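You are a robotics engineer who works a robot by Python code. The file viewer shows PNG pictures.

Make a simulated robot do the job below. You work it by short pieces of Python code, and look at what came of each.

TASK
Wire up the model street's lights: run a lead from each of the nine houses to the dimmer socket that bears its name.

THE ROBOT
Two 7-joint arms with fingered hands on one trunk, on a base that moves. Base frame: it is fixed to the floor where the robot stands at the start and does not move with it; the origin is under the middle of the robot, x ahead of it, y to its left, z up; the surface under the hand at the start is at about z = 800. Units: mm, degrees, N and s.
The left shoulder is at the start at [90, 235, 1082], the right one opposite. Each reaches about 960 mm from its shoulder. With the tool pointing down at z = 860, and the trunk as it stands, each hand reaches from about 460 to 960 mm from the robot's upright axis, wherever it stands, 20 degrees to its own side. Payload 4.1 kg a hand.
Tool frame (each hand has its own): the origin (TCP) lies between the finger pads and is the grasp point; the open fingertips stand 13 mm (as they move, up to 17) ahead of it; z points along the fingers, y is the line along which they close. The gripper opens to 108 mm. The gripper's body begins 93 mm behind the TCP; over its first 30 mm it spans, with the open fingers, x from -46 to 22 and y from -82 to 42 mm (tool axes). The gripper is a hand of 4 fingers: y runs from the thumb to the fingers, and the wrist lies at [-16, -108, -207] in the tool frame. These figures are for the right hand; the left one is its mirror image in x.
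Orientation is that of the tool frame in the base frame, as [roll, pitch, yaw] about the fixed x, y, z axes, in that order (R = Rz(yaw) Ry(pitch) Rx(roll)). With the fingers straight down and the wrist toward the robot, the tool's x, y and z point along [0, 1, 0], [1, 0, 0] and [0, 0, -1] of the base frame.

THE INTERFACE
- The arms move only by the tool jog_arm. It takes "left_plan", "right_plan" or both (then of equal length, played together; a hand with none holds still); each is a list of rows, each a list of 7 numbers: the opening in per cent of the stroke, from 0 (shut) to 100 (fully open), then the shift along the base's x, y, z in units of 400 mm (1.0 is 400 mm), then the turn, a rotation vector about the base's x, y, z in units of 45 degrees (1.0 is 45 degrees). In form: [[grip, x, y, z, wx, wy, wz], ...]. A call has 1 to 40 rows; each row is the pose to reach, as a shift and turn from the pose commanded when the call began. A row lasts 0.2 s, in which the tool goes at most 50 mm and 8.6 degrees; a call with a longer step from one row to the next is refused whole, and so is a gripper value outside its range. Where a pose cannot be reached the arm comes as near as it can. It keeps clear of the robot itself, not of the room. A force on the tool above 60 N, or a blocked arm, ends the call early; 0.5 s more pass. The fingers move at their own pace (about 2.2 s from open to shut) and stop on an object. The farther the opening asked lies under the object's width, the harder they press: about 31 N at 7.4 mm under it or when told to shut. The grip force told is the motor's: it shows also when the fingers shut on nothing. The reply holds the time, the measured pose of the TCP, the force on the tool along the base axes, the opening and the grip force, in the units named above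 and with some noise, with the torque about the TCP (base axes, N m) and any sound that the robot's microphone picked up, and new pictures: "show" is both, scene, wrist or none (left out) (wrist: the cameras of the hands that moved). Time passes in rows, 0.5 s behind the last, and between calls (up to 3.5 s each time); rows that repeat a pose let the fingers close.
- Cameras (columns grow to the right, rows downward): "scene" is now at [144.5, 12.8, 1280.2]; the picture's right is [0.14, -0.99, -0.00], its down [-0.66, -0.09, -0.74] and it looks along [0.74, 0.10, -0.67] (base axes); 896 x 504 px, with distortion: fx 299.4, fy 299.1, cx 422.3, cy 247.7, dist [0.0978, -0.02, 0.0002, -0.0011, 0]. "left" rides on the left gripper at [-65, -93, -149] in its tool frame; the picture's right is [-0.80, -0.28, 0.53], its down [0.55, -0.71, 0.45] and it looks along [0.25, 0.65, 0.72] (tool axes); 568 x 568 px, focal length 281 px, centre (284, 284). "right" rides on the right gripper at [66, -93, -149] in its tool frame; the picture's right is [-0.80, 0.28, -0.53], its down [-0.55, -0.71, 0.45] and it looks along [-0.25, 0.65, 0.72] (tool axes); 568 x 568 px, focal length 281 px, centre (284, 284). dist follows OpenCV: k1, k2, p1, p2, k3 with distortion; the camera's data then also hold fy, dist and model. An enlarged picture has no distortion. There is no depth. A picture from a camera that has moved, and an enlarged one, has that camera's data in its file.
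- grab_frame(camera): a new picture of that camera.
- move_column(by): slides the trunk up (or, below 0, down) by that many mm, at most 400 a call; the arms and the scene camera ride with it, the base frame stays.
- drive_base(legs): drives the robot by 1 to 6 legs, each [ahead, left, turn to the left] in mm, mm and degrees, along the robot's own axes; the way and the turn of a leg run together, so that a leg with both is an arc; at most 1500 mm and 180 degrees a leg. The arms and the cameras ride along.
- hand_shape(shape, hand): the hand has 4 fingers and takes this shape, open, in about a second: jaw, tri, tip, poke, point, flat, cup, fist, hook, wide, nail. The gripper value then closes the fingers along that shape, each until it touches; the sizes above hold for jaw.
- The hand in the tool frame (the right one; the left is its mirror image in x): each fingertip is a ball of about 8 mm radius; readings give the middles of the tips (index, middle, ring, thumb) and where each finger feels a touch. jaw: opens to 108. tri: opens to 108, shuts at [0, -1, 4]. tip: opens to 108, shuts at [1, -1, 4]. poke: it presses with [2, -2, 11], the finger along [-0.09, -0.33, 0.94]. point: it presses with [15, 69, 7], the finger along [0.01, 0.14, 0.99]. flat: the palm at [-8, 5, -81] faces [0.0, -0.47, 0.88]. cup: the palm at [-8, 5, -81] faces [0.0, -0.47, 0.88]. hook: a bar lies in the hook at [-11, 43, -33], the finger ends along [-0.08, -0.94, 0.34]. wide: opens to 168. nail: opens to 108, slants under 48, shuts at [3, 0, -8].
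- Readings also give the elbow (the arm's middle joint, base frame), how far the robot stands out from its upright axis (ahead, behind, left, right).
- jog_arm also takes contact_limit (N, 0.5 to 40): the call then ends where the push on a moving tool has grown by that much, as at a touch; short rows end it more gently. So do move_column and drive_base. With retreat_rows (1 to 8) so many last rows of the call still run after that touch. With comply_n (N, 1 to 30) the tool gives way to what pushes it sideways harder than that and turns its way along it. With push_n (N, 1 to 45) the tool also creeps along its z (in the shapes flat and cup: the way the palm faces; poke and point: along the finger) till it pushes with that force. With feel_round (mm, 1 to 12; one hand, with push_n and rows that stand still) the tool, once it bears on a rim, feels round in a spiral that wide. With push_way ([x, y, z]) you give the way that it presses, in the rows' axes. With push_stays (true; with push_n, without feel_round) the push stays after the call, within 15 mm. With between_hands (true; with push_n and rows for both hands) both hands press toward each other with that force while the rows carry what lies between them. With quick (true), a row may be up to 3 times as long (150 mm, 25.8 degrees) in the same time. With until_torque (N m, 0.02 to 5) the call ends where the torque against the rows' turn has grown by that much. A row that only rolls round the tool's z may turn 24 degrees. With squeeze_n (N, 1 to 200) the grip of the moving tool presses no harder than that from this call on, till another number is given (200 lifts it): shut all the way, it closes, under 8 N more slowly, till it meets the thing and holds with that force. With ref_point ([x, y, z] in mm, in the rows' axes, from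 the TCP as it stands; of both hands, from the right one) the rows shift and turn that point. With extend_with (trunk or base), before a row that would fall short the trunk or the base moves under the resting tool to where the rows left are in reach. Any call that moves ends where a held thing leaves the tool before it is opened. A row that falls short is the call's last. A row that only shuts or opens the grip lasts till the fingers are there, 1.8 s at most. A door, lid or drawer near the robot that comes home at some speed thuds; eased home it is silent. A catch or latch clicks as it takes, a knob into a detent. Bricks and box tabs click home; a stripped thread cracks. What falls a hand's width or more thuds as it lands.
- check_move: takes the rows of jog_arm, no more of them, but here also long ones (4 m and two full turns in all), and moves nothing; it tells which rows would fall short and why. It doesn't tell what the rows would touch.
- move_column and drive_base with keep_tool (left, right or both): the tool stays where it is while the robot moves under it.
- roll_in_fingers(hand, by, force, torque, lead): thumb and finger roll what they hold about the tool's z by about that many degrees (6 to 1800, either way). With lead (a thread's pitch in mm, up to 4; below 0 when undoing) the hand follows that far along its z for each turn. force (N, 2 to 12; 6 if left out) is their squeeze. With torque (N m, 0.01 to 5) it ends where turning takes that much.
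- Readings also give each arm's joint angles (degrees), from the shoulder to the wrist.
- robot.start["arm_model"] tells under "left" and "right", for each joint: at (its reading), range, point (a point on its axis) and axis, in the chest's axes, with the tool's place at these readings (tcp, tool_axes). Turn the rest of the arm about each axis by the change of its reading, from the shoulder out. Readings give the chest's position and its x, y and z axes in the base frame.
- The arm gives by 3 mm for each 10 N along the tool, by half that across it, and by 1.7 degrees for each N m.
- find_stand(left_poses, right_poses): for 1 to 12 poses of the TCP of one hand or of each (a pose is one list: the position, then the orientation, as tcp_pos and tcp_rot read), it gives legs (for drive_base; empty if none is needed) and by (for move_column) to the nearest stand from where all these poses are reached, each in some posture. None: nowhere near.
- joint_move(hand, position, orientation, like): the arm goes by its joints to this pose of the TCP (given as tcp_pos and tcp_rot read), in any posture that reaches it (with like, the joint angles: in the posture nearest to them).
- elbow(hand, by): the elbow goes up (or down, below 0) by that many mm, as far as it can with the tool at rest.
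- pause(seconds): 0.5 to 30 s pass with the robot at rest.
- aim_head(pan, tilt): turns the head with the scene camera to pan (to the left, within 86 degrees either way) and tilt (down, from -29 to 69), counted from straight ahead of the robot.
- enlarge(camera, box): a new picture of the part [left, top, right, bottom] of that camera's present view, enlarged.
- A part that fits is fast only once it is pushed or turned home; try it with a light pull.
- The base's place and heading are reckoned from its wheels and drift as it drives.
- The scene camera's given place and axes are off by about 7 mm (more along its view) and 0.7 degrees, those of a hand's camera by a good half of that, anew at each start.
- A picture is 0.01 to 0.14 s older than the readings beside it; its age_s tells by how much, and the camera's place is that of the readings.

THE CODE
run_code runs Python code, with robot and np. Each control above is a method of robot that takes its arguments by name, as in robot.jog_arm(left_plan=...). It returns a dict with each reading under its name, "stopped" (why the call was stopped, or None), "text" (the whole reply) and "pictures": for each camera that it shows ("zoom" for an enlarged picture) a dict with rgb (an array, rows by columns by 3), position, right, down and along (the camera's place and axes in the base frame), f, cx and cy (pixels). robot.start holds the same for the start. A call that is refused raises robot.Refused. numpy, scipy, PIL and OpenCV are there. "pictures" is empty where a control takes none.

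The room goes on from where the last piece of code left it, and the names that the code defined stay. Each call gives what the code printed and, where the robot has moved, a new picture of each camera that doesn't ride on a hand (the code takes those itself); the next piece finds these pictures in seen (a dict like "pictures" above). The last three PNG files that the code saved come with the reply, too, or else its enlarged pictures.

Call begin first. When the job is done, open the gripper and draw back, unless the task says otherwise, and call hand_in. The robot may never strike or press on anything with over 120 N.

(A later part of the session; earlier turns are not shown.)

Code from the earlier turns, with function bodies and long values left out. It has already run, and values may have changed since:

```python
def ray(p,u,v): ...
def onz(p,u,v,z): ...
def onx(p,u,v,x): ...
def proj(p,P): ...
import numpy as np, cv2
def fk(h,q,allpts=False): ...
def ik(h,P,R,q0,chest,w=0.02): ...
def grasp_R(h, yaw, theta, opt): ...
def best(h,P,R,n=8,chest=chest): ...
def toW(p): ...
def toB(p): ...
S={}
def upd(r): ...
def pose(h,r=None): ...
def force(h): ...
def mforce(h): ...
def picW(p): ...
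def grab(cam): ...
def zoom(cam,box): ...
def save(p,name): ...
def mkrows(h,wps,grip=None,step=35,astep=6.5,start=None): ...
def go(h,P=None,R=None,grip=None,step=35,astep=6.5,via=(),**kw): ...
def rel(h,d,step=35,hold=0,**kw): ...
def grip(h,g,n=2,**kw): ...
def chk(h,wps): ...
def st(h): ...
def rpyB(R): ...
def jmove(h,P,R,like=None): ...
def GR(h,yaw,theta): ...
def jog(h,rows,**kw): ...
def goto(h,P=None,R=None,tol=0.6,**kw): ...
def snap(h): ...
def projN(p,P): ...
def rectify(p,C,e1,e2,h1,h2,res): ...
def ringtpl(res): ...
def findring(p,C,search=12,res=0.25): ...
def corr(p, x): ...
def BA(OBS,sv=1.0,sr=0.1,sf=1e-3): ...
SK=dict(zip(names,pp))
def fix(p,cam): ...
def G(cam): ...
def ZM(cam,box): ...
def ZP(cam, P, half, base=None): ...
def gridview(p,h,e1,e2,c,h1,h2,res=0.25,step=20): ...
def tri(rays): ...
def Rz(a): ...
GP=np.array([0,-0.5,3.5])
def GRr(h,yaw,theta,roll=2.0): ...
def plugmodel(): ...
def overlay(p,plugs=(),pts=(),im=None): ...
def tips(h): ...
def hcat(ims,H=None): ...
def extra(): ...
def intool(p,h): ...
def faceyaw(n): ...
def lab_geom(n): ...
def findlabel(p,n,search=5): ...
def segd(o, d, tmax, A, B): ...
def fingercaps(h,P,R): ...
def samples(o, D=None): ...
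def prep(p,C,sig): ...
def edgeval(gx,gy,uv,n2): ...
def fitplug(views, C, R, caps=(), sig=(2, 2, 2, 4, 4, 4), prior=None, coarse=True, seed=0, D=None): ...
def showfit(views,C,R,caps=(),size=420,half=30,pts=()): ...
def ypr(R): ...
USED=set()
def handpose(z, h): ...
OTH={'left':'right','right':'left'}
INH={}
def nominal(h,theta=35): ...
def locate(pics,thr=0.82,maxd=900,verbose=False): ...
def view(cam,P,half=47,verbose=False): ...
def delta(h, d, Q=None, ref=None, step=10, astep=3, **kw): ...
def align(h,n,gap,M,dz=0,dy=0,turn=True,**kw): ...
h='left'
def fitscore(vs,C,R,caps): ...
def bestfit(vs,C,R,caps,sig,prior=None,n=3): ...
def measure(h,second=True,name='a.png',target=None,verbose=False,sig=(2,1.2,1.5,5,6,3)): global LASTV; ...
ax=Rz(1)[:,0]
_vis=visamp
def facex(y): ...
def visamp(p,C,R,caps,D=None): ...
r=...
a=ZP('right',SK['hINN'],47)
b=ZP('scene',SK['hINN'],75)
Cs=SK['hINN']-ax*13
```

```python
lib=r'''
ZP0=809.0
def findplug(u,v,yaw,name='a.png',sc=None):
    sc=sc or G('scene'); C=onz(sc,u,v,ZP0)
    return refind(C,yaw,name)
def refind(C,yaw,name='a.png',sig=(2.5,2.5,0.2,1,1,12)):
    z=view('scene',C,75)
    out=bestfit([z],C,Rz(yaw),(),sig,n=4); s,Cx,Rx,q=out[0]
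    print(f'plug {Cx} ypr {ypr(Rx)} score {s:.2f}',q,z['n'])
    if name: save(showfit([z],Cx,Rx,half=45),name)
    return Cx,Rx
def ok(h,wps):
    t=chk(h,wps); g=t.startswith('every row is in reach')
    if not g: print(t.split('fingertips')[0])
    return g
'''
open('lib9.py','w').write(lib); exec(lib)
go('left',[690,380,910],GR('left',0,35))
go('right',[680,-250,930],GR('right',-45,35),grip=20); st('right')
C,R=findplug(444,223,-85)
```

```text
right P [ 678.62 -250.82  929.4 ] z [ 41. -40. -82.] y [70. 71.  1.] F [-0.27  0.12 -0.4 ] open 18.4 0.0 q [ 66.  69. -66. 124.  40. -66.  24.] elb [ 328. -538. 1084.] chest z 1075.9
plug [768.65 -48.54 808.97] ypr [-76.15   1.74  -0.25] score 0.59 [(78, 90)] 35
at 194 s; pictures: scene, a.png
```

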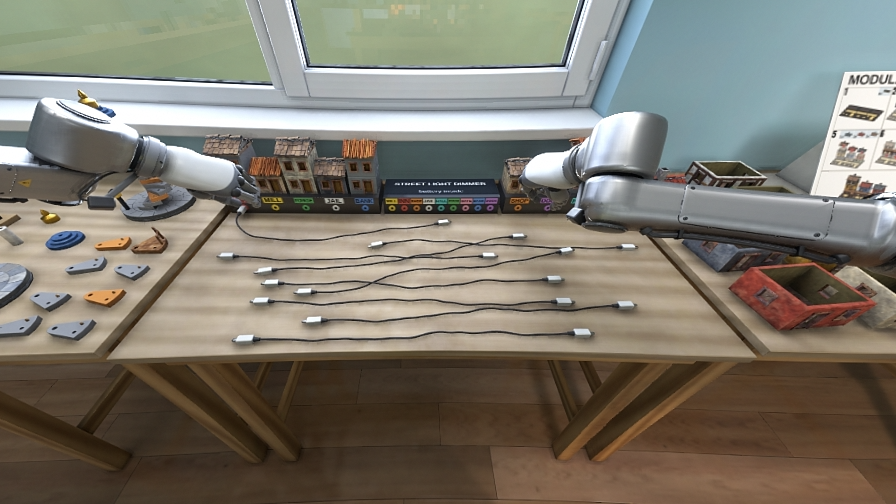

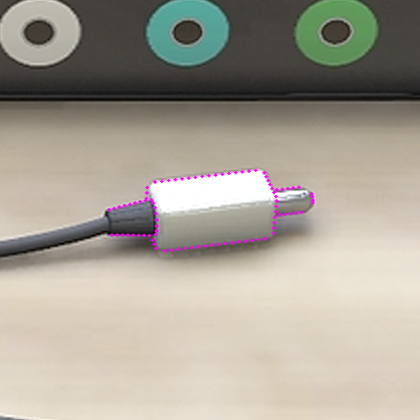

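```python
lib=r'''
TH={'left':35,'right':35}
def hover(h,C,yaw,theta=35,g=20,via=(),off=(0,0,0),zh=880):
    Rg=GRr(h,yaw,theta); TH[h]=theta
    Pg=np.array([C[0],C[1],812.0])+off-Rg@GP
    hi=np.array([min(Pg[0],740),Pg[1],zh])
    wps=list(via)+[(hi,Rg),(Pg+[0,0,24],Rg),(Pg,Rg)]
    if not ok(h,wps): return False
    go(h,hi,Rg,grip=g,via=via)
    goto(h,Pg+[0,0,24],Rg,step=20,tol=1.5); st(h)
    return True
def pinch(h,C,yaw,R=None,name='a.png',sq=15,maxoff=4):
    P,Rh=pose(h); z=view(h,C,55); P2,R2=handpose(z,h)
    R=Rz(yaw) if R is None else R
    out=bestfit([z],C,R,(),(1.5,1.5,0.3,1,1,3),n=2); s,Cx,Rx,q=out[0]
    d=Cx-(P2+R2@GP); print(f'own view: score {s:.2f}',q,'plug moved',Cx-C,ypr(Rx),'plug-pinch',d)
    im=showfit([z],Cx,Rx,half=35)
    if np.linalg.norm(d[:2])>maxoff or q[0][0]<0.55*q[0][1]:
        save(im,name); print('NOT GRASPED'); return False
    r=rel(h,[d[0],d[1],815.5-(P2+R2@GP)[2]],step=6,contact_limit=3)
    if r['stopped']: st(h); print(S.get(h+'_touch')); save(im,name); return False
    r=rel(h,[0,0,-9],step=1,contact_limit=2.5); print('tips at',[t[2].round(1) for t in tips(h)],S.get(h+'_touch'))
    grip(h,0,n=4,squeeze_n=sq); print('opening',S[h+'_opening'],S[h+'_finger_force'])
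    rel(h,[0,0,12],step=6)
    c,r=nominal(h,TH[h]); INH[h]=(np.array([-1.5*(1 if h=='left' else -1),-1.9,5.0]),r)
    P,Rh=pose(h); z=ZP(h,P+Rh@GP,47); st(h)
    save(np.concatenate([im,cv2.resize(z['rgb'],(420,420),interpolation=cv2.INTER_AREA)],1),name)
    return S[h+'_opening']>3
'''
open('lib10.py','w').write(lib); exec(lib)
h='right'; yaw=ypr(R)[0]
if hover(h,C,yaw): print(pinch(h,C,yaw))
```

```text
right P [769.02 -45.76 838.1 ] z [ 16. -55. -82.] y [97. 23.  3.] F [0.2  0.46 0.4 ] open 18.4 0.1 q [ 76.  23. -77.  82.  29. -90.  52.] elb [ 463. -271. 1013.] chest z 1076.0
own view: score 0.55 [(80, 84)] plug moved [-0.21  0.82  0.12] [-78.28   0.75  -0.09] plug-pinch [ -0.02   0.59 -27.1 ]
STOPPED right stopped in row 9 (right hand): the force on the tool changed by as much as was asked; the commanded pose now lies on the row's line, as far along as the tool got
tips at [np.float64(809.9), np.float64(810.1)] [None, None, None, [2.7, -22.8, 14.0]]
opening 8.6 6.9
right P [770.25 -45.22 824.2 ] z [ 16. -55. -82.] y [97. 23.  3.] F [ 0.46 -0.2  -0.6 ] open 8.6 7.5 q [ 75.  22. -77.  81.  28. -89.  52.] elb [ 465. -272. 1006.] chest z 1076.0
True
at 205 s; pictures: scene, a.png
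```

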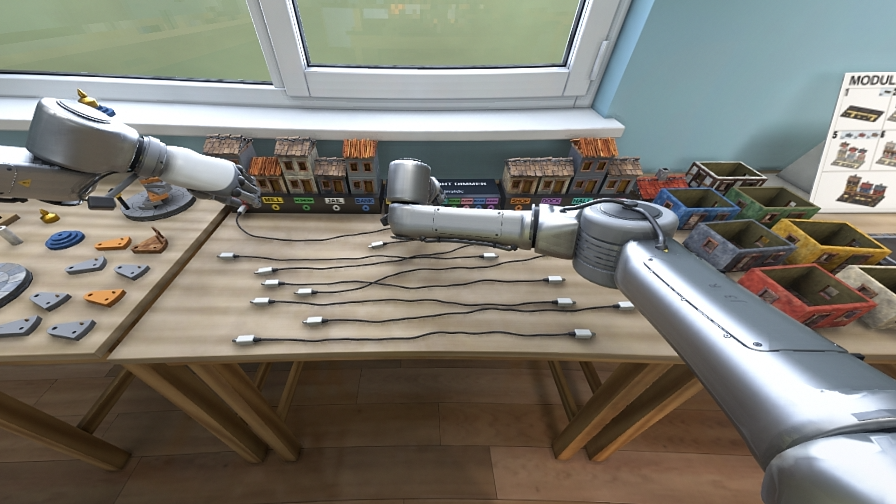

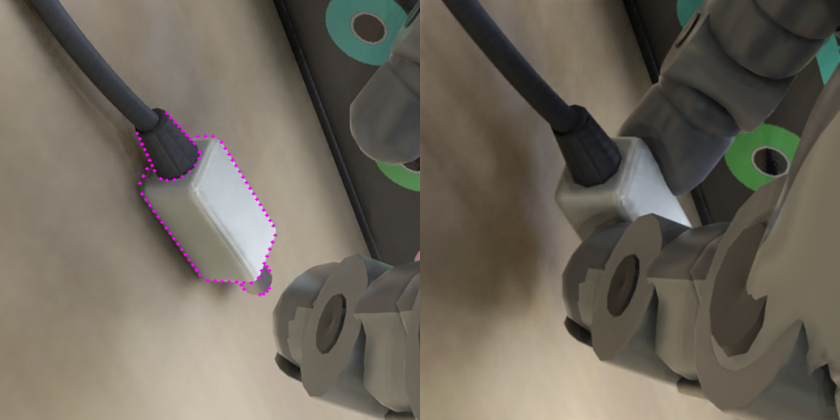

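```python
lib=r'''
def plugpose(h,C,yaw):
    Rg=GRr(h,yaw,TH[h]); return np.array(C,float)-Rg@INH[h][0],Rg
def carry(h,n,via=(),back=30,up=10):
    ax=Rz(faceyaw(n))[:,0]
    wps=[plugpose(h,c,y) for c,y in via]+[plugpose(h,SK[n]-ax*(22.5+back)+[0,0,up],faceyaw(n))]
    if not ok(h,wps): return False
    for w in wps:
        r=go(h,*w,step=18,astep=5)
        if r['stopped']: return False
    st(h); return True
def watch(h,n,dist=270,x=720,z=890):
    o=OTH[h]; y=SK[n][1]+(dist if o=='left' else -dist)
    w=(np.array([x,y,z]),GR(o,0,35))
    if not ok(o,[w]): return False
    go(o,*w); upd(robot.pause(seconds=.5)); return True
def lineup(h,n,second=True,tol=0.55):
    M=measure(h,second,target=n)
    align(h,n,8,M,contact_limit=3)
    for i in range(3):
        M=measure(h,second,target=n,sig=(1,1,1,2,3,2))
        e=M[0]+M[1][:,0]*22.5-SK[n]
        if e[0]>-4.5 and np.hypot(e[1],e[2])<tol: break
        ang=np.degrees(np.arccos(M[1][:,0]@Rz(faceyaw(n))[:,0]))
        if i<2: align(h,n,3,M,turn=ang>1.5,contact_limit=3)
    return M
'''
open('lib11.py','w').write(lib); exec(lib)
n='dINN'
if carry(h,n,via=[([745,-20,845],-60)]) and watch(h,n): M=lineup(h,n)
```

```text
right P [761.66  53.48 835.1 ] z [ 57.   4. -82.] y [ -2. 100.   4.] F [ 0.29 -0.57 -1.2 ] open 8.1 6.8 q [ 83.  36. -88.  90.  63. -26. -13.] elb [ 462. -341. 1078.] chest z 1072.7
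fit 1.25 [(47, 52), (50, 58)] [(0.0, 0.0), (0.0, 0.0)] marks [6, 13] in hand [ 1.12 -0.48  6.47] [ 1.69 -0.45 -1.87] | ypr [ 2.93  0.07 -1.78] tip-socket [-29.23   0.8    8.64]
fit 1.16 [(45, 52), (42, 49)] [(0.0, 0.0), (0.0, 0.0)] marks [7, 9] in hand [ 1.05 -0.42  6.43] [ 1.27 -0.28 -1.86] | ypr [ 0.79  0.12 -1.97] tip-socket [-8.78  0.33 -1.77]
fit 1.18 [(46, 52), (44, 50)] [(0.0, 0.0), (0.0, 0.0)] marks [8, 8] in hand [ 0.94 -0.42  6.53] [ 1.   -0.44 -1.9 ] | ypr [ 0.01  0.11 -2.03] tip-socket [-3.26 -1.41  1.01]
fit 1.16 [(46, 53), (45, 50)] [(0.0, 0.0), (0.0, 0.0)] marks [7, 8] in hand [ 0.99 -0.49  6.45] [ 0.97 -0.4  -1.75] | ypr [ 0.07  0.12 -1.9 ] tip-socket [-2.07  0.4   0.4 ]
at 215 s; pictures: scene, a.png
```

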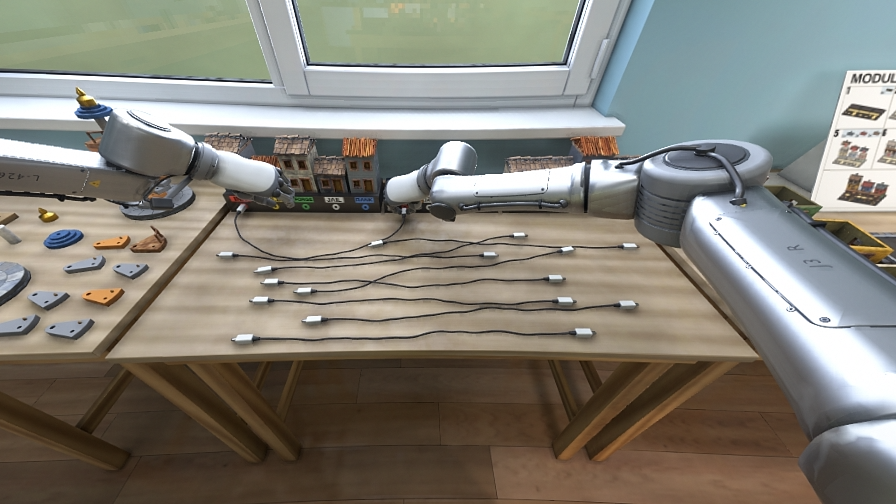

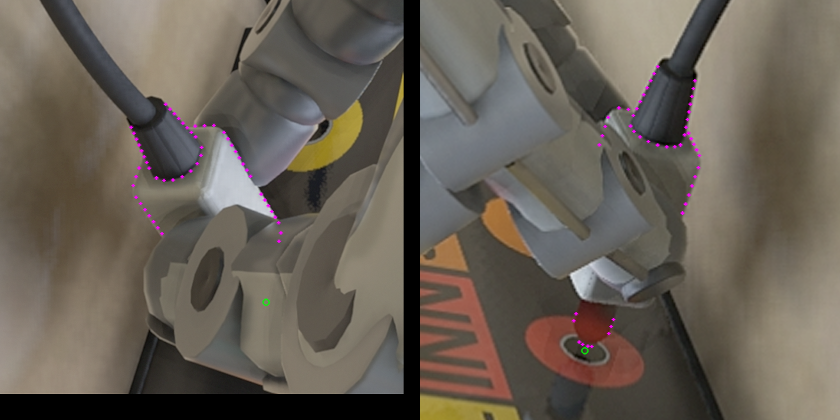

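```python
lib=r'''
def push(h,n,M,fmax=11):
    ax=Rz(faceyaw(n))[:,0]; e=M[0]+M[1][:,0]*22.5-SK[n]; depth=e@ax; lat=-(e-depth*ax); snap=False; log=[]
    lat=lat*min(1,0.6/max(1e-6,np.linalg.norm(lat)))
    for i in range(16):
        s=2.0 if depth<7 else 1.5
        r=rel(h,ax*s+(lat if i==0 else 0),step=3,hold=3); depth+=s; F=mforce(h); log.append(f'{depth:.1f}:{F.round(1)}')
        if 'snap' in r['text']: snap=True; break
        if r['stopped'] or -F[0]>(fmax if depth>9 else 7 if depth>5.5 else 4.8) or np.hypot(F[1],F[2])>5: break
    if snap:
        r=rel(h,ax*1.2,step=3,hold=3); log.append(f'+:{mforce(h).round(1)}')
    print(' '.join(log),'SNAP' if snap else 'NO SNAP')
    return snap
def letgo(h,n,g=18,name='b.png'):
    ax=Rz(faceyaw(n))[:,0]; log=[]
    for i in range(7):
        F=mforce(h); s=float(np.clip((1.5-F[0])/2.5,0.8,3))
        rel(h,-ax*s,step=3,hold=2); log.append(mforce(h).round(1))
        if mforce(h)[0]>0.8: break
    print('pull',log[-2:])
    grip(h,g,n=3)
    r=rel(h,[-12,0,20],step=6,contact_limit=4)
    if r['stopped']: st(h); print(S.get(h+'_touch')); return False
    rel(h,[-40,0,50]); USED.add(n)
    return seated(n,[OTH[h],'scene'],name)
def seated(n,cs,name='b.png'):
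    ax=Rz(faceyaw(n))[:,0]; Cs=SK[n]-ax*13
    vs=[view(c,Cs,75 if c=='scene' else 47) for c in cs]
    s,Cx,Rx,q=bestfit(vs,Cs,Rz(faceyaw(n)),(),(1.5,.4,.4,6,1,1),n=2)[0]
    print(n,'gap',round(float((Cs-Cx)@ax),2),ypr(Rx),q)
    if name: save(showfit(vs,Cx,Rx,size=320),name)
    return (Cs-Cx)@ax<1
'''
open('lib12.py','w').write(lib); exec(lib)
if push(h,n,M): letgo(h,n)
```

```text
-0.1:[-0.3  0.1 -0.2] 1.9:[-1.4  0.3  0.1] 3.9:[-2.2  0.7  0. ] 5.9:[-4.   0.9  0.5] 7.9:[-8.1 -0.2  0.9] NO SNAP
at 220 s; pictures: scene
```

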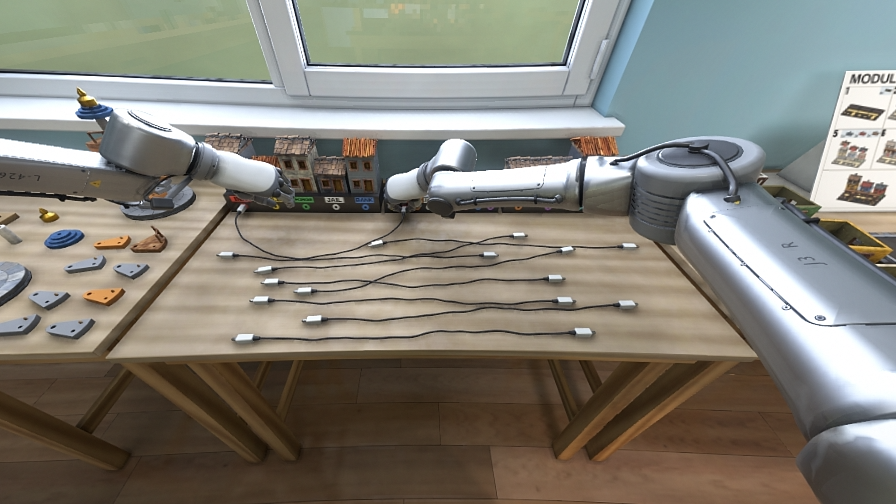

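```python
M=measure(h,target=n,sig=(2,1,1,2,3,2)); st(h)
```

```text
fit 1.05 [(38, 55), (39, 43)] [(0.0, 0.0), (0.0, 0.0)] marks [7, 5] in hand [ 1.85 -0.32  5.29] [-0.95  3.06 -2.32] | ypr [-1.89  3.55 -2.48] tip-socket [4.42 0.21 0.5 ]
right P [797.09  54.99 827.1 ] z [ 57.   2. -82.] y [  2. 100.   3.] F [-7.3  -0.88  1.2 ] open 8.0 14.4 q [ 85.  32. -89.  81.  70. -25. -19.] elb [ 469. -313. 1078.] chest z 1072.4
at 220 s; pictures: a.png
```

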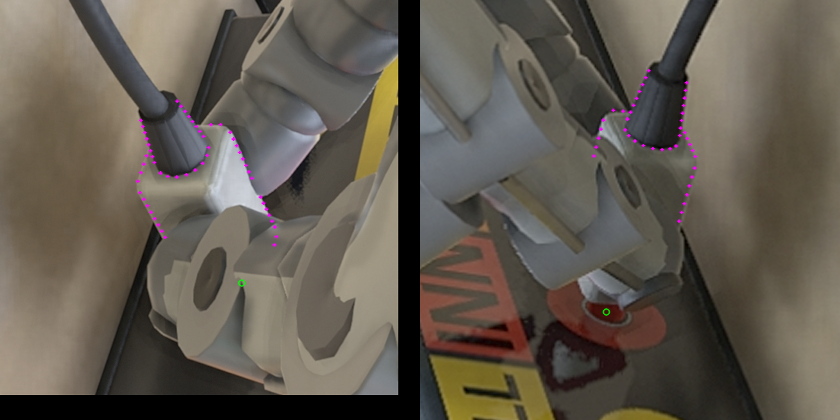

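```python
ax=Rz(1)[:,0]
for i in range(6):
    r=rel(h,ax*1.5+(np.array([0,-0.3,-0.7]) if i==0 else 0),step=2,hold=3); print(i,pose(h)[0],mforce(h),S[h+'_opening'],S[h+'_finger_force'])
    if 'snap' in r['text'] or np.linalg.norm(mforce(h))>13: break
M=measure(h,target=n,sig=(2,1,1,2,3,2))
```

```text
0 [797.56  55.54 827.2 ] [-9.74 -0.8   1.07] 7.5 15.4
1 [799.93  54.48 827.2 ] [-10.56  -1.12   1.13] 7.8 15.1
2 [799.55  55.09 827.8 ] [-12.91  -0.99   1.14] 7.9 15.3
fit 1.00 [(36, 57), (36, 43)] [(0.0, 0.1), (0.0, 0.1)] marks [7, 3] in hand [ 2.09 -0.98  4.87] [-1.16  2.63 -2.63] | ypr [-2.09  3.2  -2.74] tip-socket [ 6.55 -0.06  0.26]
at 224 s; pictures: scene, a.png
```

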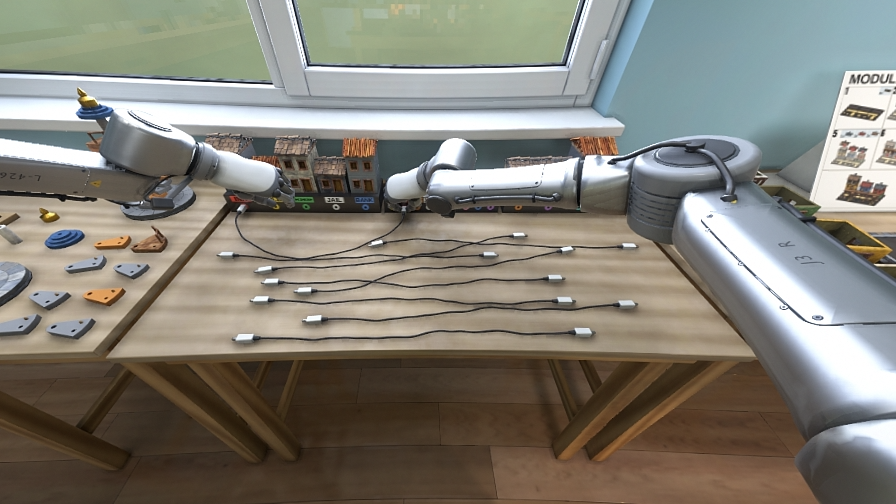

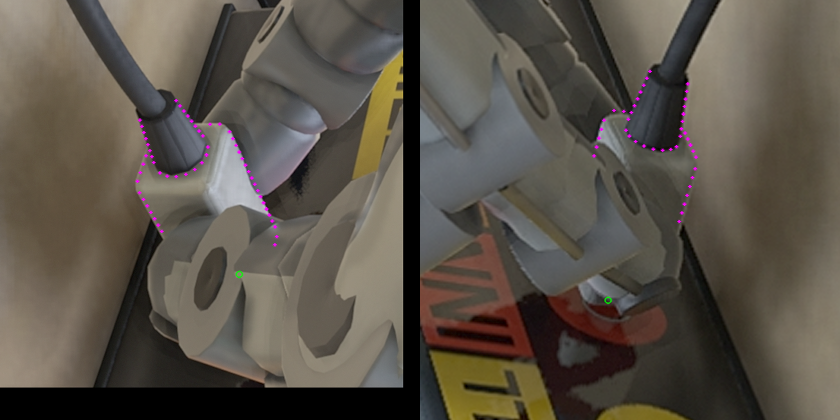

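```python
r=rel(h,[0,-0.9,-1.0],step=2,hold=3); print(pose(h)[0],mforce(h))
for i in range(4):
    if 'snap' in r['text'] or np.linalg.norm(mforce(h))>16: break
    r=rel(h,ax*1.5,step=2,hold=3); print(i,pose(h)[0],mforce(h),S[h+'_opening'],S[h+'_finger_force'])
M=measure(h,target=n,sig=(2,1,1,2,3,2))
```

```text
! heard: snap
[802.66  55.44 826.5 ] [-7.46 -0.48  1.23]
fit 0.97 [(41, 55), (32, 43)] [(0.0, 0.0), (0.0, 0.1)] marks [7, 3] in hand [ 1.74 -0.68  5.32] [-0.28  1.39 -2.4 ] | ypr [-1.22  1.85 -2.49] tip-socket [ 9.81  0.25 -0.23]
at 225 s; pictures: scene, a.png
```

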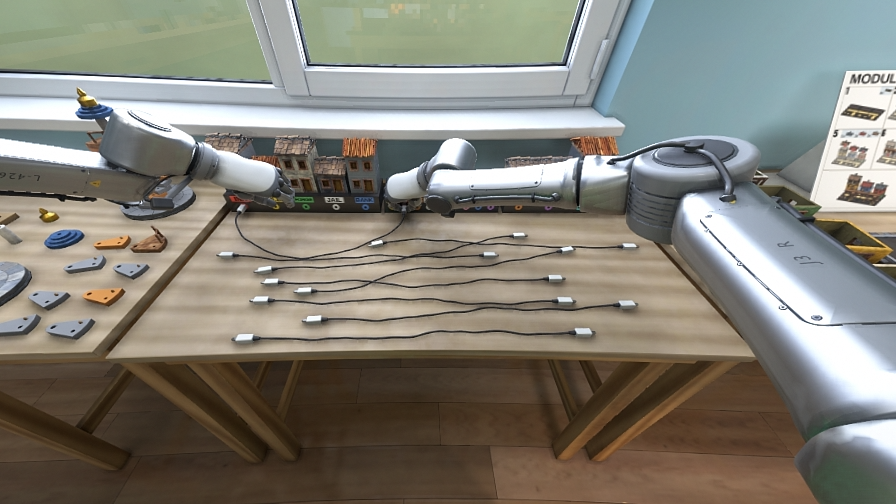

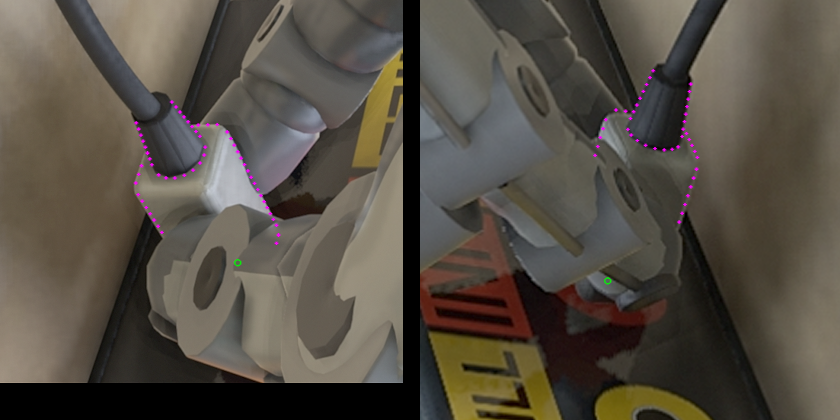

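```python
lib=r'''
def push(h,n,M,second=True,fmax=14):
    ax=Rz(faceyaw(n))[:,0]; e=M[0]+M[1][:,0]*22.5-SK[n]; depth=e@ax; lat=-(e-depth*ax); snap=False; log=[]
    lat=lat*min(1,0.6/max(1e-6,np.linalg.norm(lat))); sg=1 if h=='left' else -1; nb=0; lim=7.0; nfix=0
    for i in range(20):
        s=2.0 if depth<7 else 1.5
        b=np.zeros(3)
        if depth>1.5 and nb<2: b=np.array([0,0.3*sg,-0.5]); nb+=1
        r=rel(h,ax*s+b+(lat if i==0 else 0),step=3,hold=3); depth+=s; F=mforce(h); log.append(f'{depth:.1f}:{F.round(1)}')
        if 'snap' in r['text']: snap=True; break
        if r['stopped'] or np.hypot(F[1],F[2])>5: break
        if -F[0]>(lim if depth>4.5 else 4.5):
            Cx,Rx,_,_=measure(h,second,target=n,sig=(2,1,1,2,3,2)); e=Cx+Rx[:,0]*22.5-SK[n]
            if e@ax<2.2 or -F[0]>fmax or nfix>=4: break
            off=(Rx[:,0]-ax*(Rx[:,0]@ax))*20; off*=min(1,1.3/np.linalg.norm(off))
            r=rel(h,off,step=3,hold=3); nfix+=1; log.append(f'fix{off.round(1)}:{mforce(h).round(1)}'); lim=min(fmax,lim+2)
            if 'snap' in r['text']: snap=True; break
    if snap and -mforce(h)[0]<7:
        r=rel(h,ax*1.2,step=3,hold=3); log.append(f'+:{mforce(h).round(1)}')
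    print(' '.join(log),'SNAP' if snap else 'NO SNAP')
    return snap
'''
open('lib13.py','w').write(lib); exec(lib)
letgo(h,n)
go('right',[620,-300,1000],GR('right',-20,35)); go('left',[620,380,1000],GR('left',20,35))
save(ZM('scene',[205,120,665,379]),'a.png')
```

```text
pull [array([-1.2,  1.7,  1.4]), array([0.9, 2. , 1.8])]
dINN gap 0.44 [ 0.39 -3.07 -7.28] [(73, 76), (73, 78)]
at 237 s; pictures: scene, b.png, a.png
```

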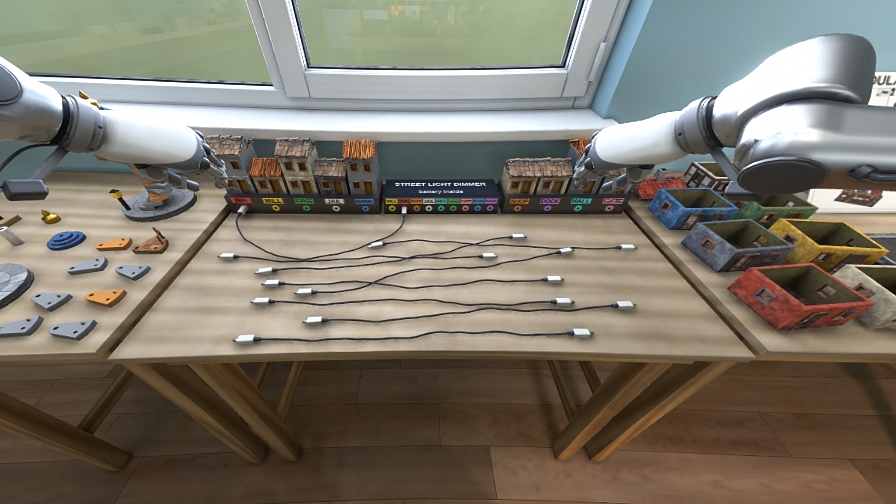

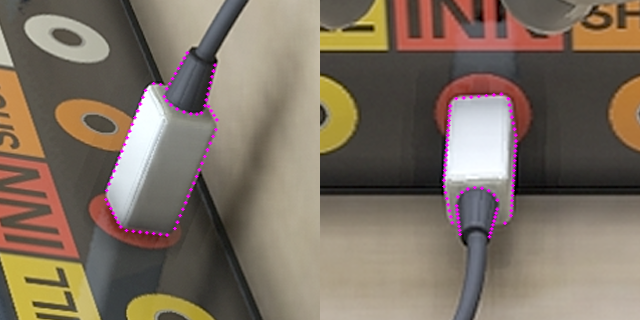

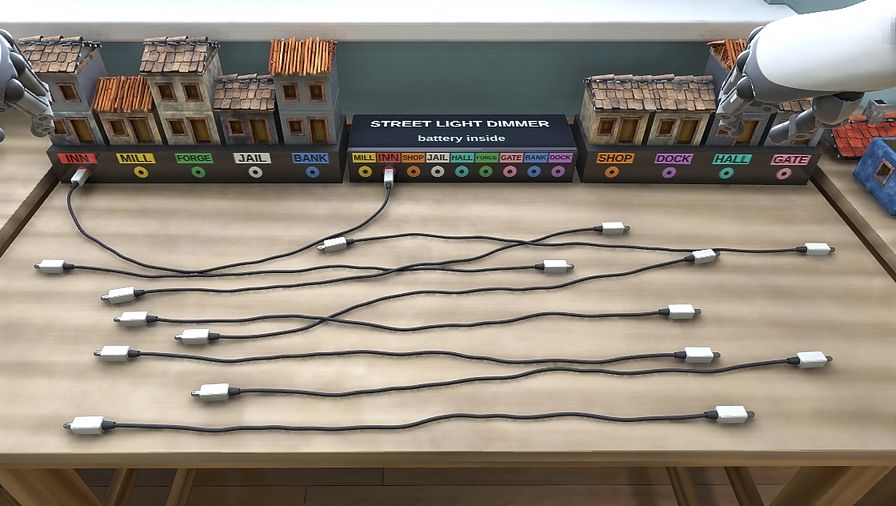

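```python
def topview(name='t.png',xr=(410,830),yr=(-560,540),res=0.8,z=806):
    zs=[ZM('scene',b) for b in ([190,190,450,336],[420,190,680,336],[170,250,450,408],[420,250,700,408])]
    C=[np.mean(xr),np.mean(yr),z]; h1=(yr[1]-yr[0])/2; h2=(xr[1]-xr[0])/2
    out=rectify(G('scene'),C,[0,-1,0],[-1,0,0],h1,h2,res).copy()
    for p in zs[::-1]:
        im=rectify(p,C,[0,-1,0],[-1,0,0],h1,h2,res); q=dict(p); q['rgb']=np.full_like(p['rgb'],255)
        m=rectify(q,C,[0,-1,0],[-1,0,0],h1,h2,res)[...,0]; m=cv2.erode(m,np.ones((5,5),np.uint8))>250; out[m]=im[m]
    for y in range(-500,501,100):
        u=int((yr[1]-y)/res); cv2.line(out,(u,out.shape[0]-12),(u,out.shape[0]),(255,0,0),1); cv2.putText(out,str(y),(u+2,out.shape[0]-3),0,0.4,(200,0,0))
        for x in range(500,801,100): cv2.drawMarker(out,(u,int((xr[1]-x)/res)),(255,0,0),0,5,1)
    for x in range(500,801,100): cv2.putText(out,str(x),(2,int((xr[1]-x)/res)+4),0,0.4,(200,0,0))
    save(out,name)
def T2W(u,v,xr=(410,830),yr=(-560,540),res=0.8,z=806):
    # pixel of the top view to the plug's centre
    P=np.array([xr[1]-v*res,yr[1]-u*res,z]); o=np.array([145,0,1290.]); return o+(P-o)*(o[2]-ZP0)/(o[2]-z)
topview()
sc=G('scene'); print([onz(sc,*p,803).round() for p in [(650,222),(690,256),(735,300)]],[onz(sc,*p,851).round() for p in [(650,197),(685,226),(732,272)]])
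C,R=findplug(627,247,-90)
```

```text
[array([ 784., -573.,  803.]), array([ 659., -589.,  803.]), array([ 538., -592.,  803.])] [array([ 825., -570.,  851.]), array([ 705., -580.,  851.]), array([ 565., -576.,  851.])]
plug [ 677.87 -465.38  808.95] ypr [-88.75   0.92  -0.5 ] score 0.66 [(82, 87)] 23
at 237 s; pictures: t.png, a.png
```

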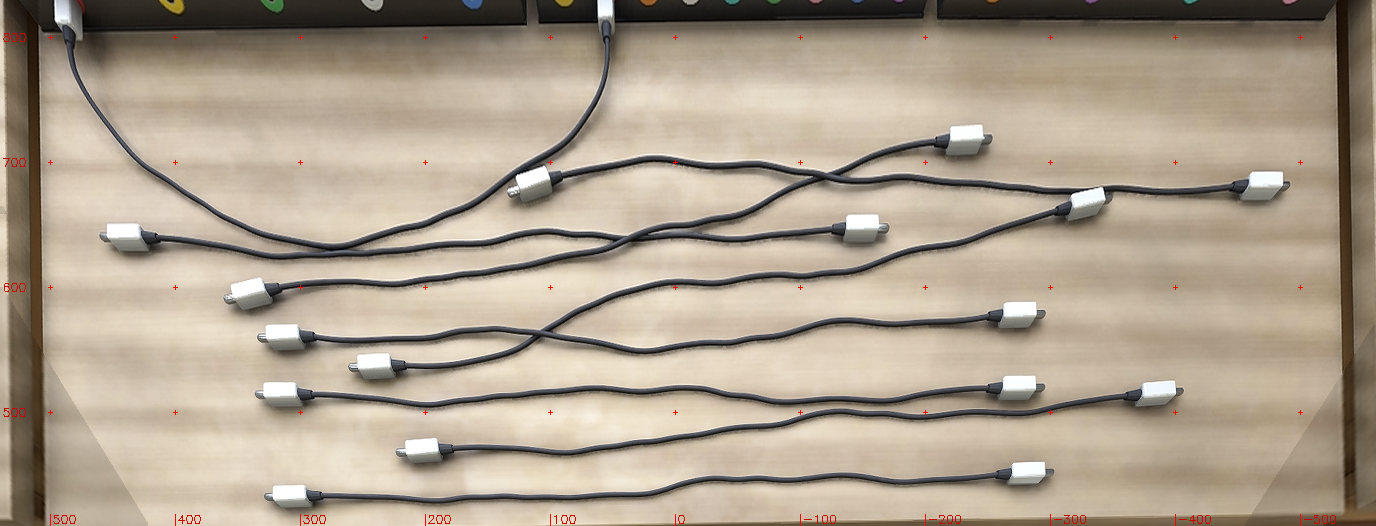

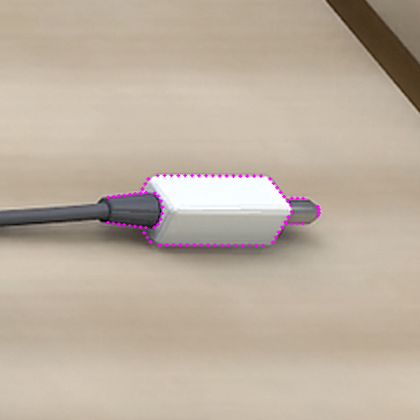

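```python
h='right'; n='hGATE'; yaw=ypr(R)[0]
if hover(h,C,yaw) and pinch(h,C,yaw,name='p.png'):
    if carry(h,n,via=[([700,-470,840],-70)]) and watch(h,n,340): st('left'); M=lineup(h,n)
```

```text
right P [ 677.99 -464.22  838.3 ] z [  4. -57. -82.] y [100.   3.   3.] F [ 0.05 -0.13 -0.6 ] open 21.3 0.1 q [ 69.  77. -88. 112.  30. -71.  59.] elb [ 298. -564. 1105.] chest z 1074.8
own view: score 0.59 [(78, 84)] plug moved [ 0.44  0.39 -0.09] [-89.12   0.97   0.  ] plug-pinch [  1.44   2.47 -25.86]
STOPPED right stopped in row 8 (right hand): the force on the tool changed by as much as was asked; the commanded pose now lies on the row's line, as far along as the tool got
tips at [np.float64(810.0), np.float64(811.4)] [[0.5, 4.7, 3.6], None, None, [1.0, -6.5, 2.8]]
opening 5.4 7.3
right P [ 680.24 -462.38  825.1 ] z [  4. -57. -82.] y [100.   3.   3.] F [ 0.1  -0.26 -0.1 ] open 5.2 7.3 q [ 67.  76. -87. 110.  29. -71.  59.] elb [ 300. -561. 1097.] chest z 1074.8
right P [ 767.47 -483.93  833.1 ] z [ 57.   3. -82.] y [  0. 100.   4.] F [ 0.31 -0.03  0.5 ] open 5.5 6.4 q [  88.   66. -138.   56.   28.   55.   20.] elb [ 359. -508. 1143.] chest z 1076.5
left P [ 720.84 -144.92  890.7 ] z [ 58.   0. -82.] y [   0. -100.   -0.] F [ 0.36 -1.15 -0.6 ] open 19.8 0.1 q [ 110.   26. -118.   73.  -46.   10.  124.] elb [ 455.  221. 1221.] chest z 1073.6
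fit 1.25 [(42, 50), (60, 64)] [(0.0, 0.0), (0.0, 0.0)] marks [1, 10] in hand [ 0.15 -0.99  8.55] [-1.43 -0.07 -2.04] | ypr [-1.62  0.25 -1.82] tip-socket [-25.14  -2.59   5.85]
fit 1.22 [(46, 52), (57, 62)] [(0.0, 0.0), (0.0, 0.0)] marks [3, 11] in hand [ 0.38 -1.58  7.61] [-1.48 -0.18 -2.48] | ypr [-0.16 -0.19 -2.02] tip-socket [-8.13  2.69  1.44]
fit 1.19 [(44, 49), (52, 64)] [(0.0, 0.0), (0.0, 0.0)] marks [3, 11] in hand [-0.06 -0.65  8.79] [-0.97 -0.35 -2.83] | ypr [ 0.29 -0.28 -2.5 ] tip-socket [-3.64 -0.11  1.38]
fit 1.18 [(46, 50), (54, 63)] [(0.0, 0.0), (0.0, 0.0)] marks [3, 11] in hand [-0.3  -0.92  8.52] [-1.12 -0.57 -3.08] | ypr [ 0.1  -0.48 -2.65] tip-socket [-2.34  0.42 -0.83]
at 261 s; pictures: scene, p.png, a.png
```

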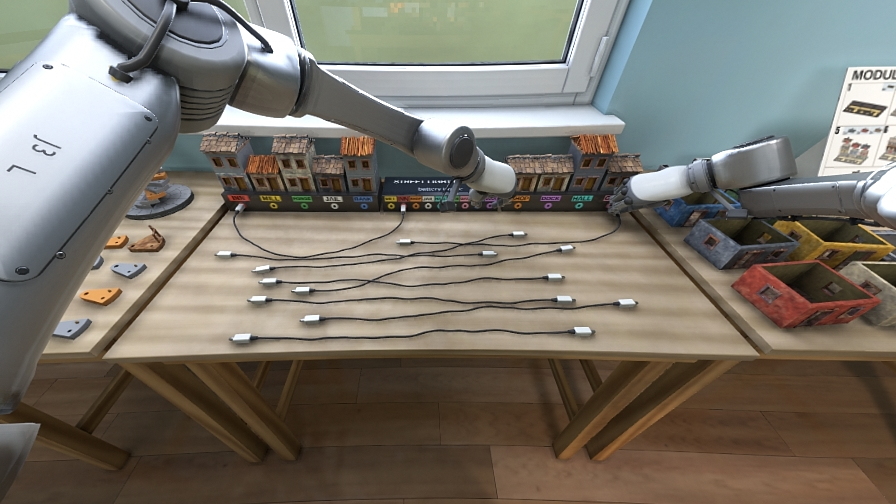

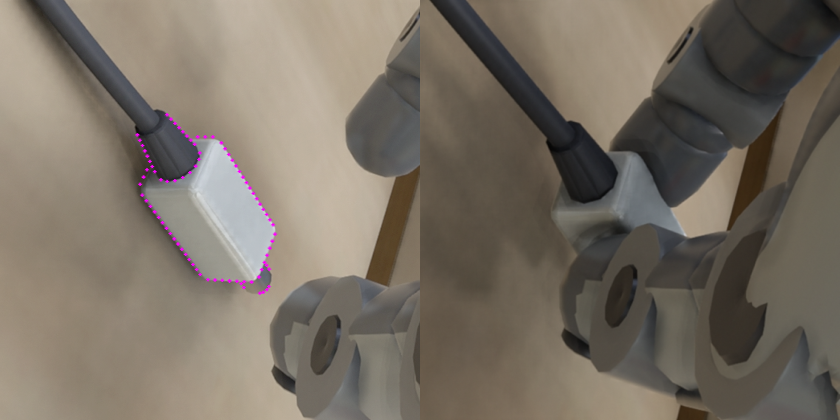

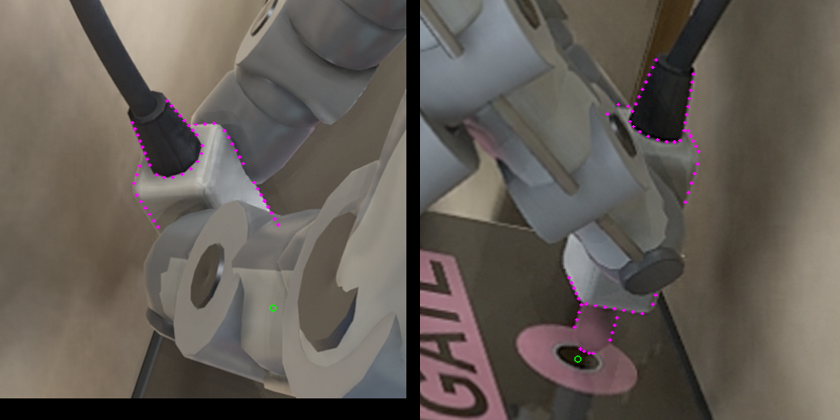

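```python
if push(h,n,M): letgo(h,n)
```

```text
fit 1.10 [(44, 51), (45, 53)] [(0.0, 0.1), (0.0, 0.0)] marks [3, 11] in hand [ 0.4  -0.74  7.5 ] [ 2.41  0.39 -1.71] | ypr [ 3.71  0.51 -1.22] tip-socket [ 4.14 -0.22  0.26]
fit 1.12 [(43, 52), (46, 51)] [(0.0, 0.0), (0.0, 0.0)] marks [3, 11] in hand [ 0.83 -0.72  7.14] [ 1.9  -0.73 -1.47] | ypr [ 3.17 -0.52 -1.02] tip-socket [ 5.41  0.21 -0.06]
  ! heard: snap
-0.3:[ 0.2 -0.2  0. ] 1.7:[-1.2  0.1  0.5] 3.7:[-2.1  0.6  0.6] 5.7:[-3.9  1.   0. ] 7.7:[-7.   0.8  0.7] fix[ 0.   1.3 -0.2]:[-5.4 -0.2  0.9] 9.2:[-8.8  0.6  0.9] 10.7:[-9.6 -0.   1.1] fix[0.  1.1 0.2]:[-9.8 -0.7  0.8] 12.2:[-9.7 -0.4  1.7] 13.7:[-7.9 -0.8  1.5] 15.2:[-8.5 -1.6  2.4] SNAP
pull [array([-2.9, -1. ,  0.8]), array([ 0.9, -1. ,  0.2])]
hGATE gap -0.31 [-1.81 -2.11  2.45] [(51, 77), (73, 76)]
at 279 s; pictures: scene, a.png, b.png
```

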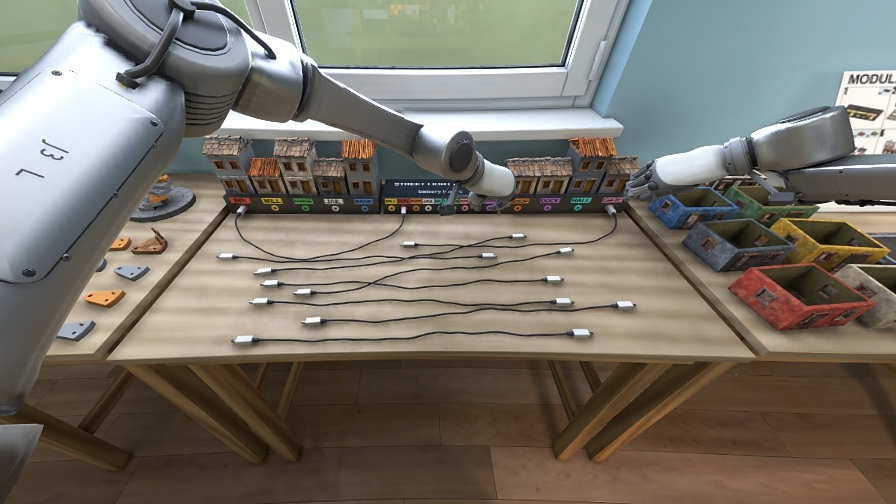

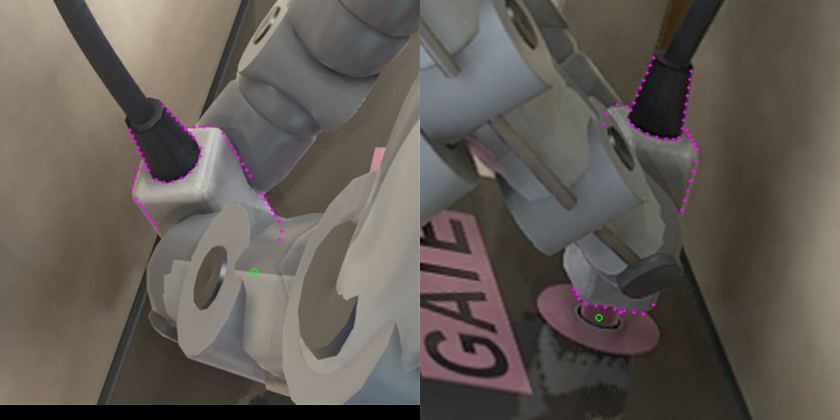

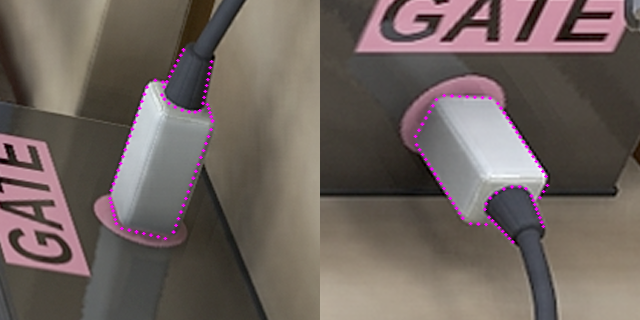

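```python
src=open('lib13.py').read().replace("0.3*sg,-0.5","0,-0.45"); open('lib13.py','w').write(src); exec(src)
lib=r'''
QSTD=[80,75,-75,125,60,-50,15]
def home(h,force_=False):
    s=1 if h=='left' else -1
    P,R=pose(h)
    if P[2]<900: rel(h,[-10,0,905-P[2]])
    T=np.array([620,330*s,990.]); RT=GR(h,25*s,35)
    go(h,T,RT)
    q=np.array(S[h+'_joint angles'])
    if force_ or q[4]<0 or q[5]>0 or np.linalg.norm(pose(h)[0]-T)>8:
        print('posture',q); jmove(h,T,RT,like=QSTD); st(h)
'''
open('lib14.py','w').write(lib); exec(lib)
home('right'); home('left'); st('left'); st('right')
C,R=findplug(408,244,90)
h='left'; n='dGATE'; yaw=ypr(R)[0]
if hover(h,C,yaw): print(pinch(h,C,yaw,name='p.png'))
```

```text
posture [ 131.6   88.2 -141.7  109.5  -62.5   17.2  126. ]
right P [ 620.05 -329.42  990.  ] z [ 52. -24. -82.] y [43. 90. -0.] F [ 0.79  0.3  -0.1 ] open 20.7 0.1 q [ 78.  94. -74. 131.  70. -39.  -7.] elb [ 204. -593. 1185.] chest z 1075.0
posture [ 119.2   91.7 -126.3  107.9  -67.    22.5  127.7]
left P [619.2  330.52 989.6 ] z [ 52.  24. -82.] y [ 42. -91.   0.] F [-1.04  0.36  0.1 ] open 19.5 0.1 q [ 75.  95. -72. 130.  72. -38. -10.] elb [ 199.  588. 1186.] chest z 1077.4
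left P [619.2  330.52 989.6 ] z [ 52.  24. -82.] y [ 42. -91.   0.] F [-1.04  0.36  0.1 ] open 19.5 0.1 q [ 75.  95. -72. 130.  72. -38. -10.] elb [ 199.  588. 1186.] chest z 1077.4
right P [ 620.7  -329.93  990.2 ] z [ 52. -24. -82.] y [43. 91. -0.] F [-0.13 -0.05  0.9 ] open 20.7 0.0 q [ 77.  94. -74. 131.  69. -38.  -7.] elb [ 204. -596. 1186.] chest z 1077.4
plug [682.54  34.68 808.93] ypr [90.05  0.46 -0.22] score 0.52 [(74, 92)] 27
left P [683.53  33.33 838.2 ] z [  3.  58. -82.] y [100.   0.   4.] F [1.16 0.14 0.1 ] open 20.5 0.1 q [  84.   24.  -88.   95.   43. -105.   77.] elb [ 473.  255. 1062.] chest z 1075.4
own view: score 0.54 [(81, 84)] plug moved [-0.26 -1.29  0.07] [89.98  0.7   0.27] plug-pinch [  0.29  -1.99 -26.48]
STOPPED left stopped in row 8 (left hand): the force on the tool changed by as much as was asked; the commanded pose now lies on the row's line, as far along as the tool got
tips at [np.float64(810.4), np.float64(810.0)] [None, None, None, [-2.7, -22.9, 13.7]]
opening 6.9 6.8
left P [682.08  29.38 824.5 ] z [  3.  58. -82.] y [100.   0.   4.] F [ 0.46 -0.2   1.5 ] open 7.6 6.4 q [  84.   23.  -89.   95.   43. -104.   78.] elb [ 472.  253. 1059.] chest z 1075.9
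True
at 305 s; pictures: scene, a.png, p.png
```

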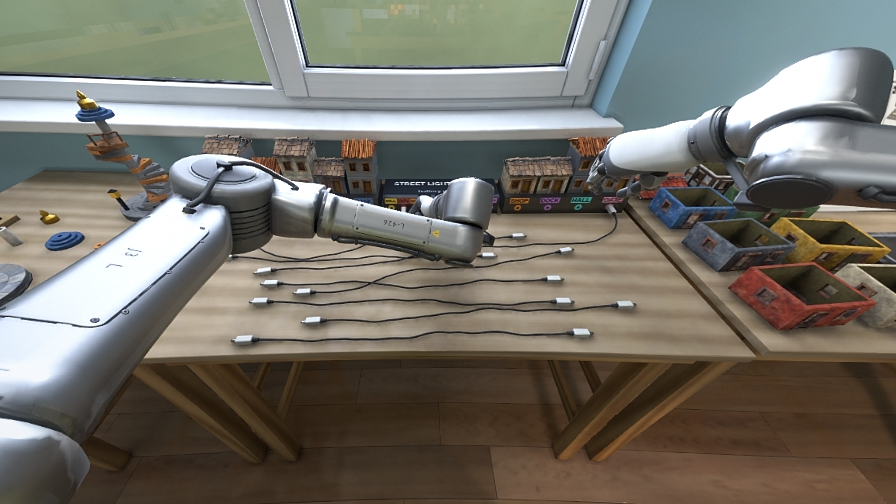

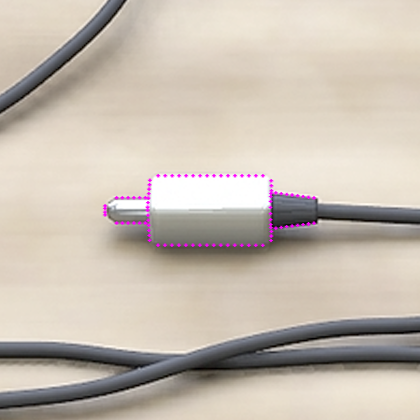

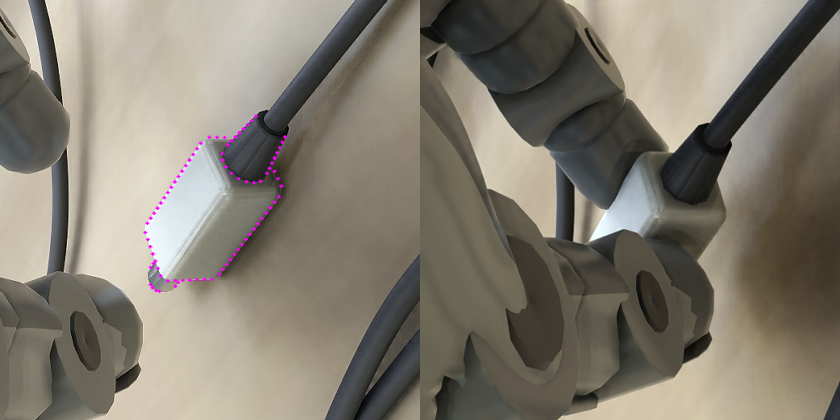

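```python
if carry(h,n,via=[([725,-10,835],55)]) and watch(h,n):
    M=lineup(h,n); e=M[0]+M[1][:,0]*22.5-SK[n]
    if np.hypot(e[1],e[2])<1.3 and push(h,n,M): letgo(h,n); home(h); home(OTH[h]); topview()
```

```text
left P [ 764.56 -114.25  835.7 ] z [ 57.  -2. -82.] y [   1. -100.    3.] F [ 0.74 -0.55  0.1 ] open 6.2 6.7 q [  93.   29. -103.   84.   53.  -18.    8.] elb [ 472.  266. 1122.] chest z 1076.7
fit 1.32 [(50, 51), (44, 48)] [(0.0, 0.0), (0.0, 0.0)] marks [7, 10] in hand [-0.37 -2.39  5.69] [ 0.03 -0.2   1.51] | ypr [ 0.87 -0.14  1.61] tip-socket [-28.53  -1.81  10.45]
fit 1.19 [(45, 52), (42, 47)] [(0.0, 0.0), (0.0, 0.0)] marks [6, 9] in hand [-0.33 -2.07  6.03] [-0.84 -0.54  1.34] | ypr [ 0.03 -0.41  1.44] tip-socket [-7.19 -1.07  0.96]
fit 1.22 [(47, 51), (43, 45)] [(0.0, 0.0), (0.0, 0.0)] marks [7, 9] in hand [-0.31 -2.33  5.84] [ 0.06 -0.64  1.76] | ypr [ 0.99 -0.53  1.88] tip-socket [-4.99  1.28 -0.07]
fit 1.21 [(43, 51), (42, 46)] [(0.0, 0.0), (0.0, 0.0)] marks [6, 8] in hand [-0.34 -2.36  5.75] [-0.34 -0.62  1.92] | ypr [ 0.52 -0.65  2.04] tip-socket [-2.97 -0.02  0.14]
fit 1.01 [(38, 53), (36, 39)] [(0.0, 0.0), (0.0, 0.0)] marks [5, 6] in hand [-0.54 -0.67  4.93] [ 4.28 -2.45  1.44] | ypr [ 5.04 -2.27  1.54] tip-socket [ 4.31 -0.12 -0.06]
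fit 1.03 [(43, 54), (35, 42)] [(0.0, 0.0), (0.0, 0.0)] marks [6, 6] in hand [-1.24 -1.09  4.43] [4.76 0.95 1.85] | ypr [5.52 1.08 1.88] tip-socket [5.53 1.17 0.28]
  ! heard: snap
-1.0:[-0.2  0.1  0. ] 1.0:[-0.5 -0.2  0. ] 3.0:[-2.3  0.1 -0. ] 5.0:[-3.3 -1.  -0.2] 7.0:[-7.9 -0.4  0.8] fix[-0.   1.1  0.6]:[-7.8 -1.7  0.4] 8.5:[-9.5 -0.7  0.3] fix[-0.   1.3 -0.3]:[-7.7 -2.1  0.8] 10.0:[-8.3 -2.5  0.6] 11.5:[-8.2 -2.2  0.8] SNAP
pull [array([-2.7, -1.8,  1.4]), array([ 2.4, -3. ,  1. ])]
dGATE gap 1.0 [ 0.92 -3.57  5.75] [(65, 76), (72, 78)]
at 344 s; pictures: scene, a.png, b.png, t.png
```

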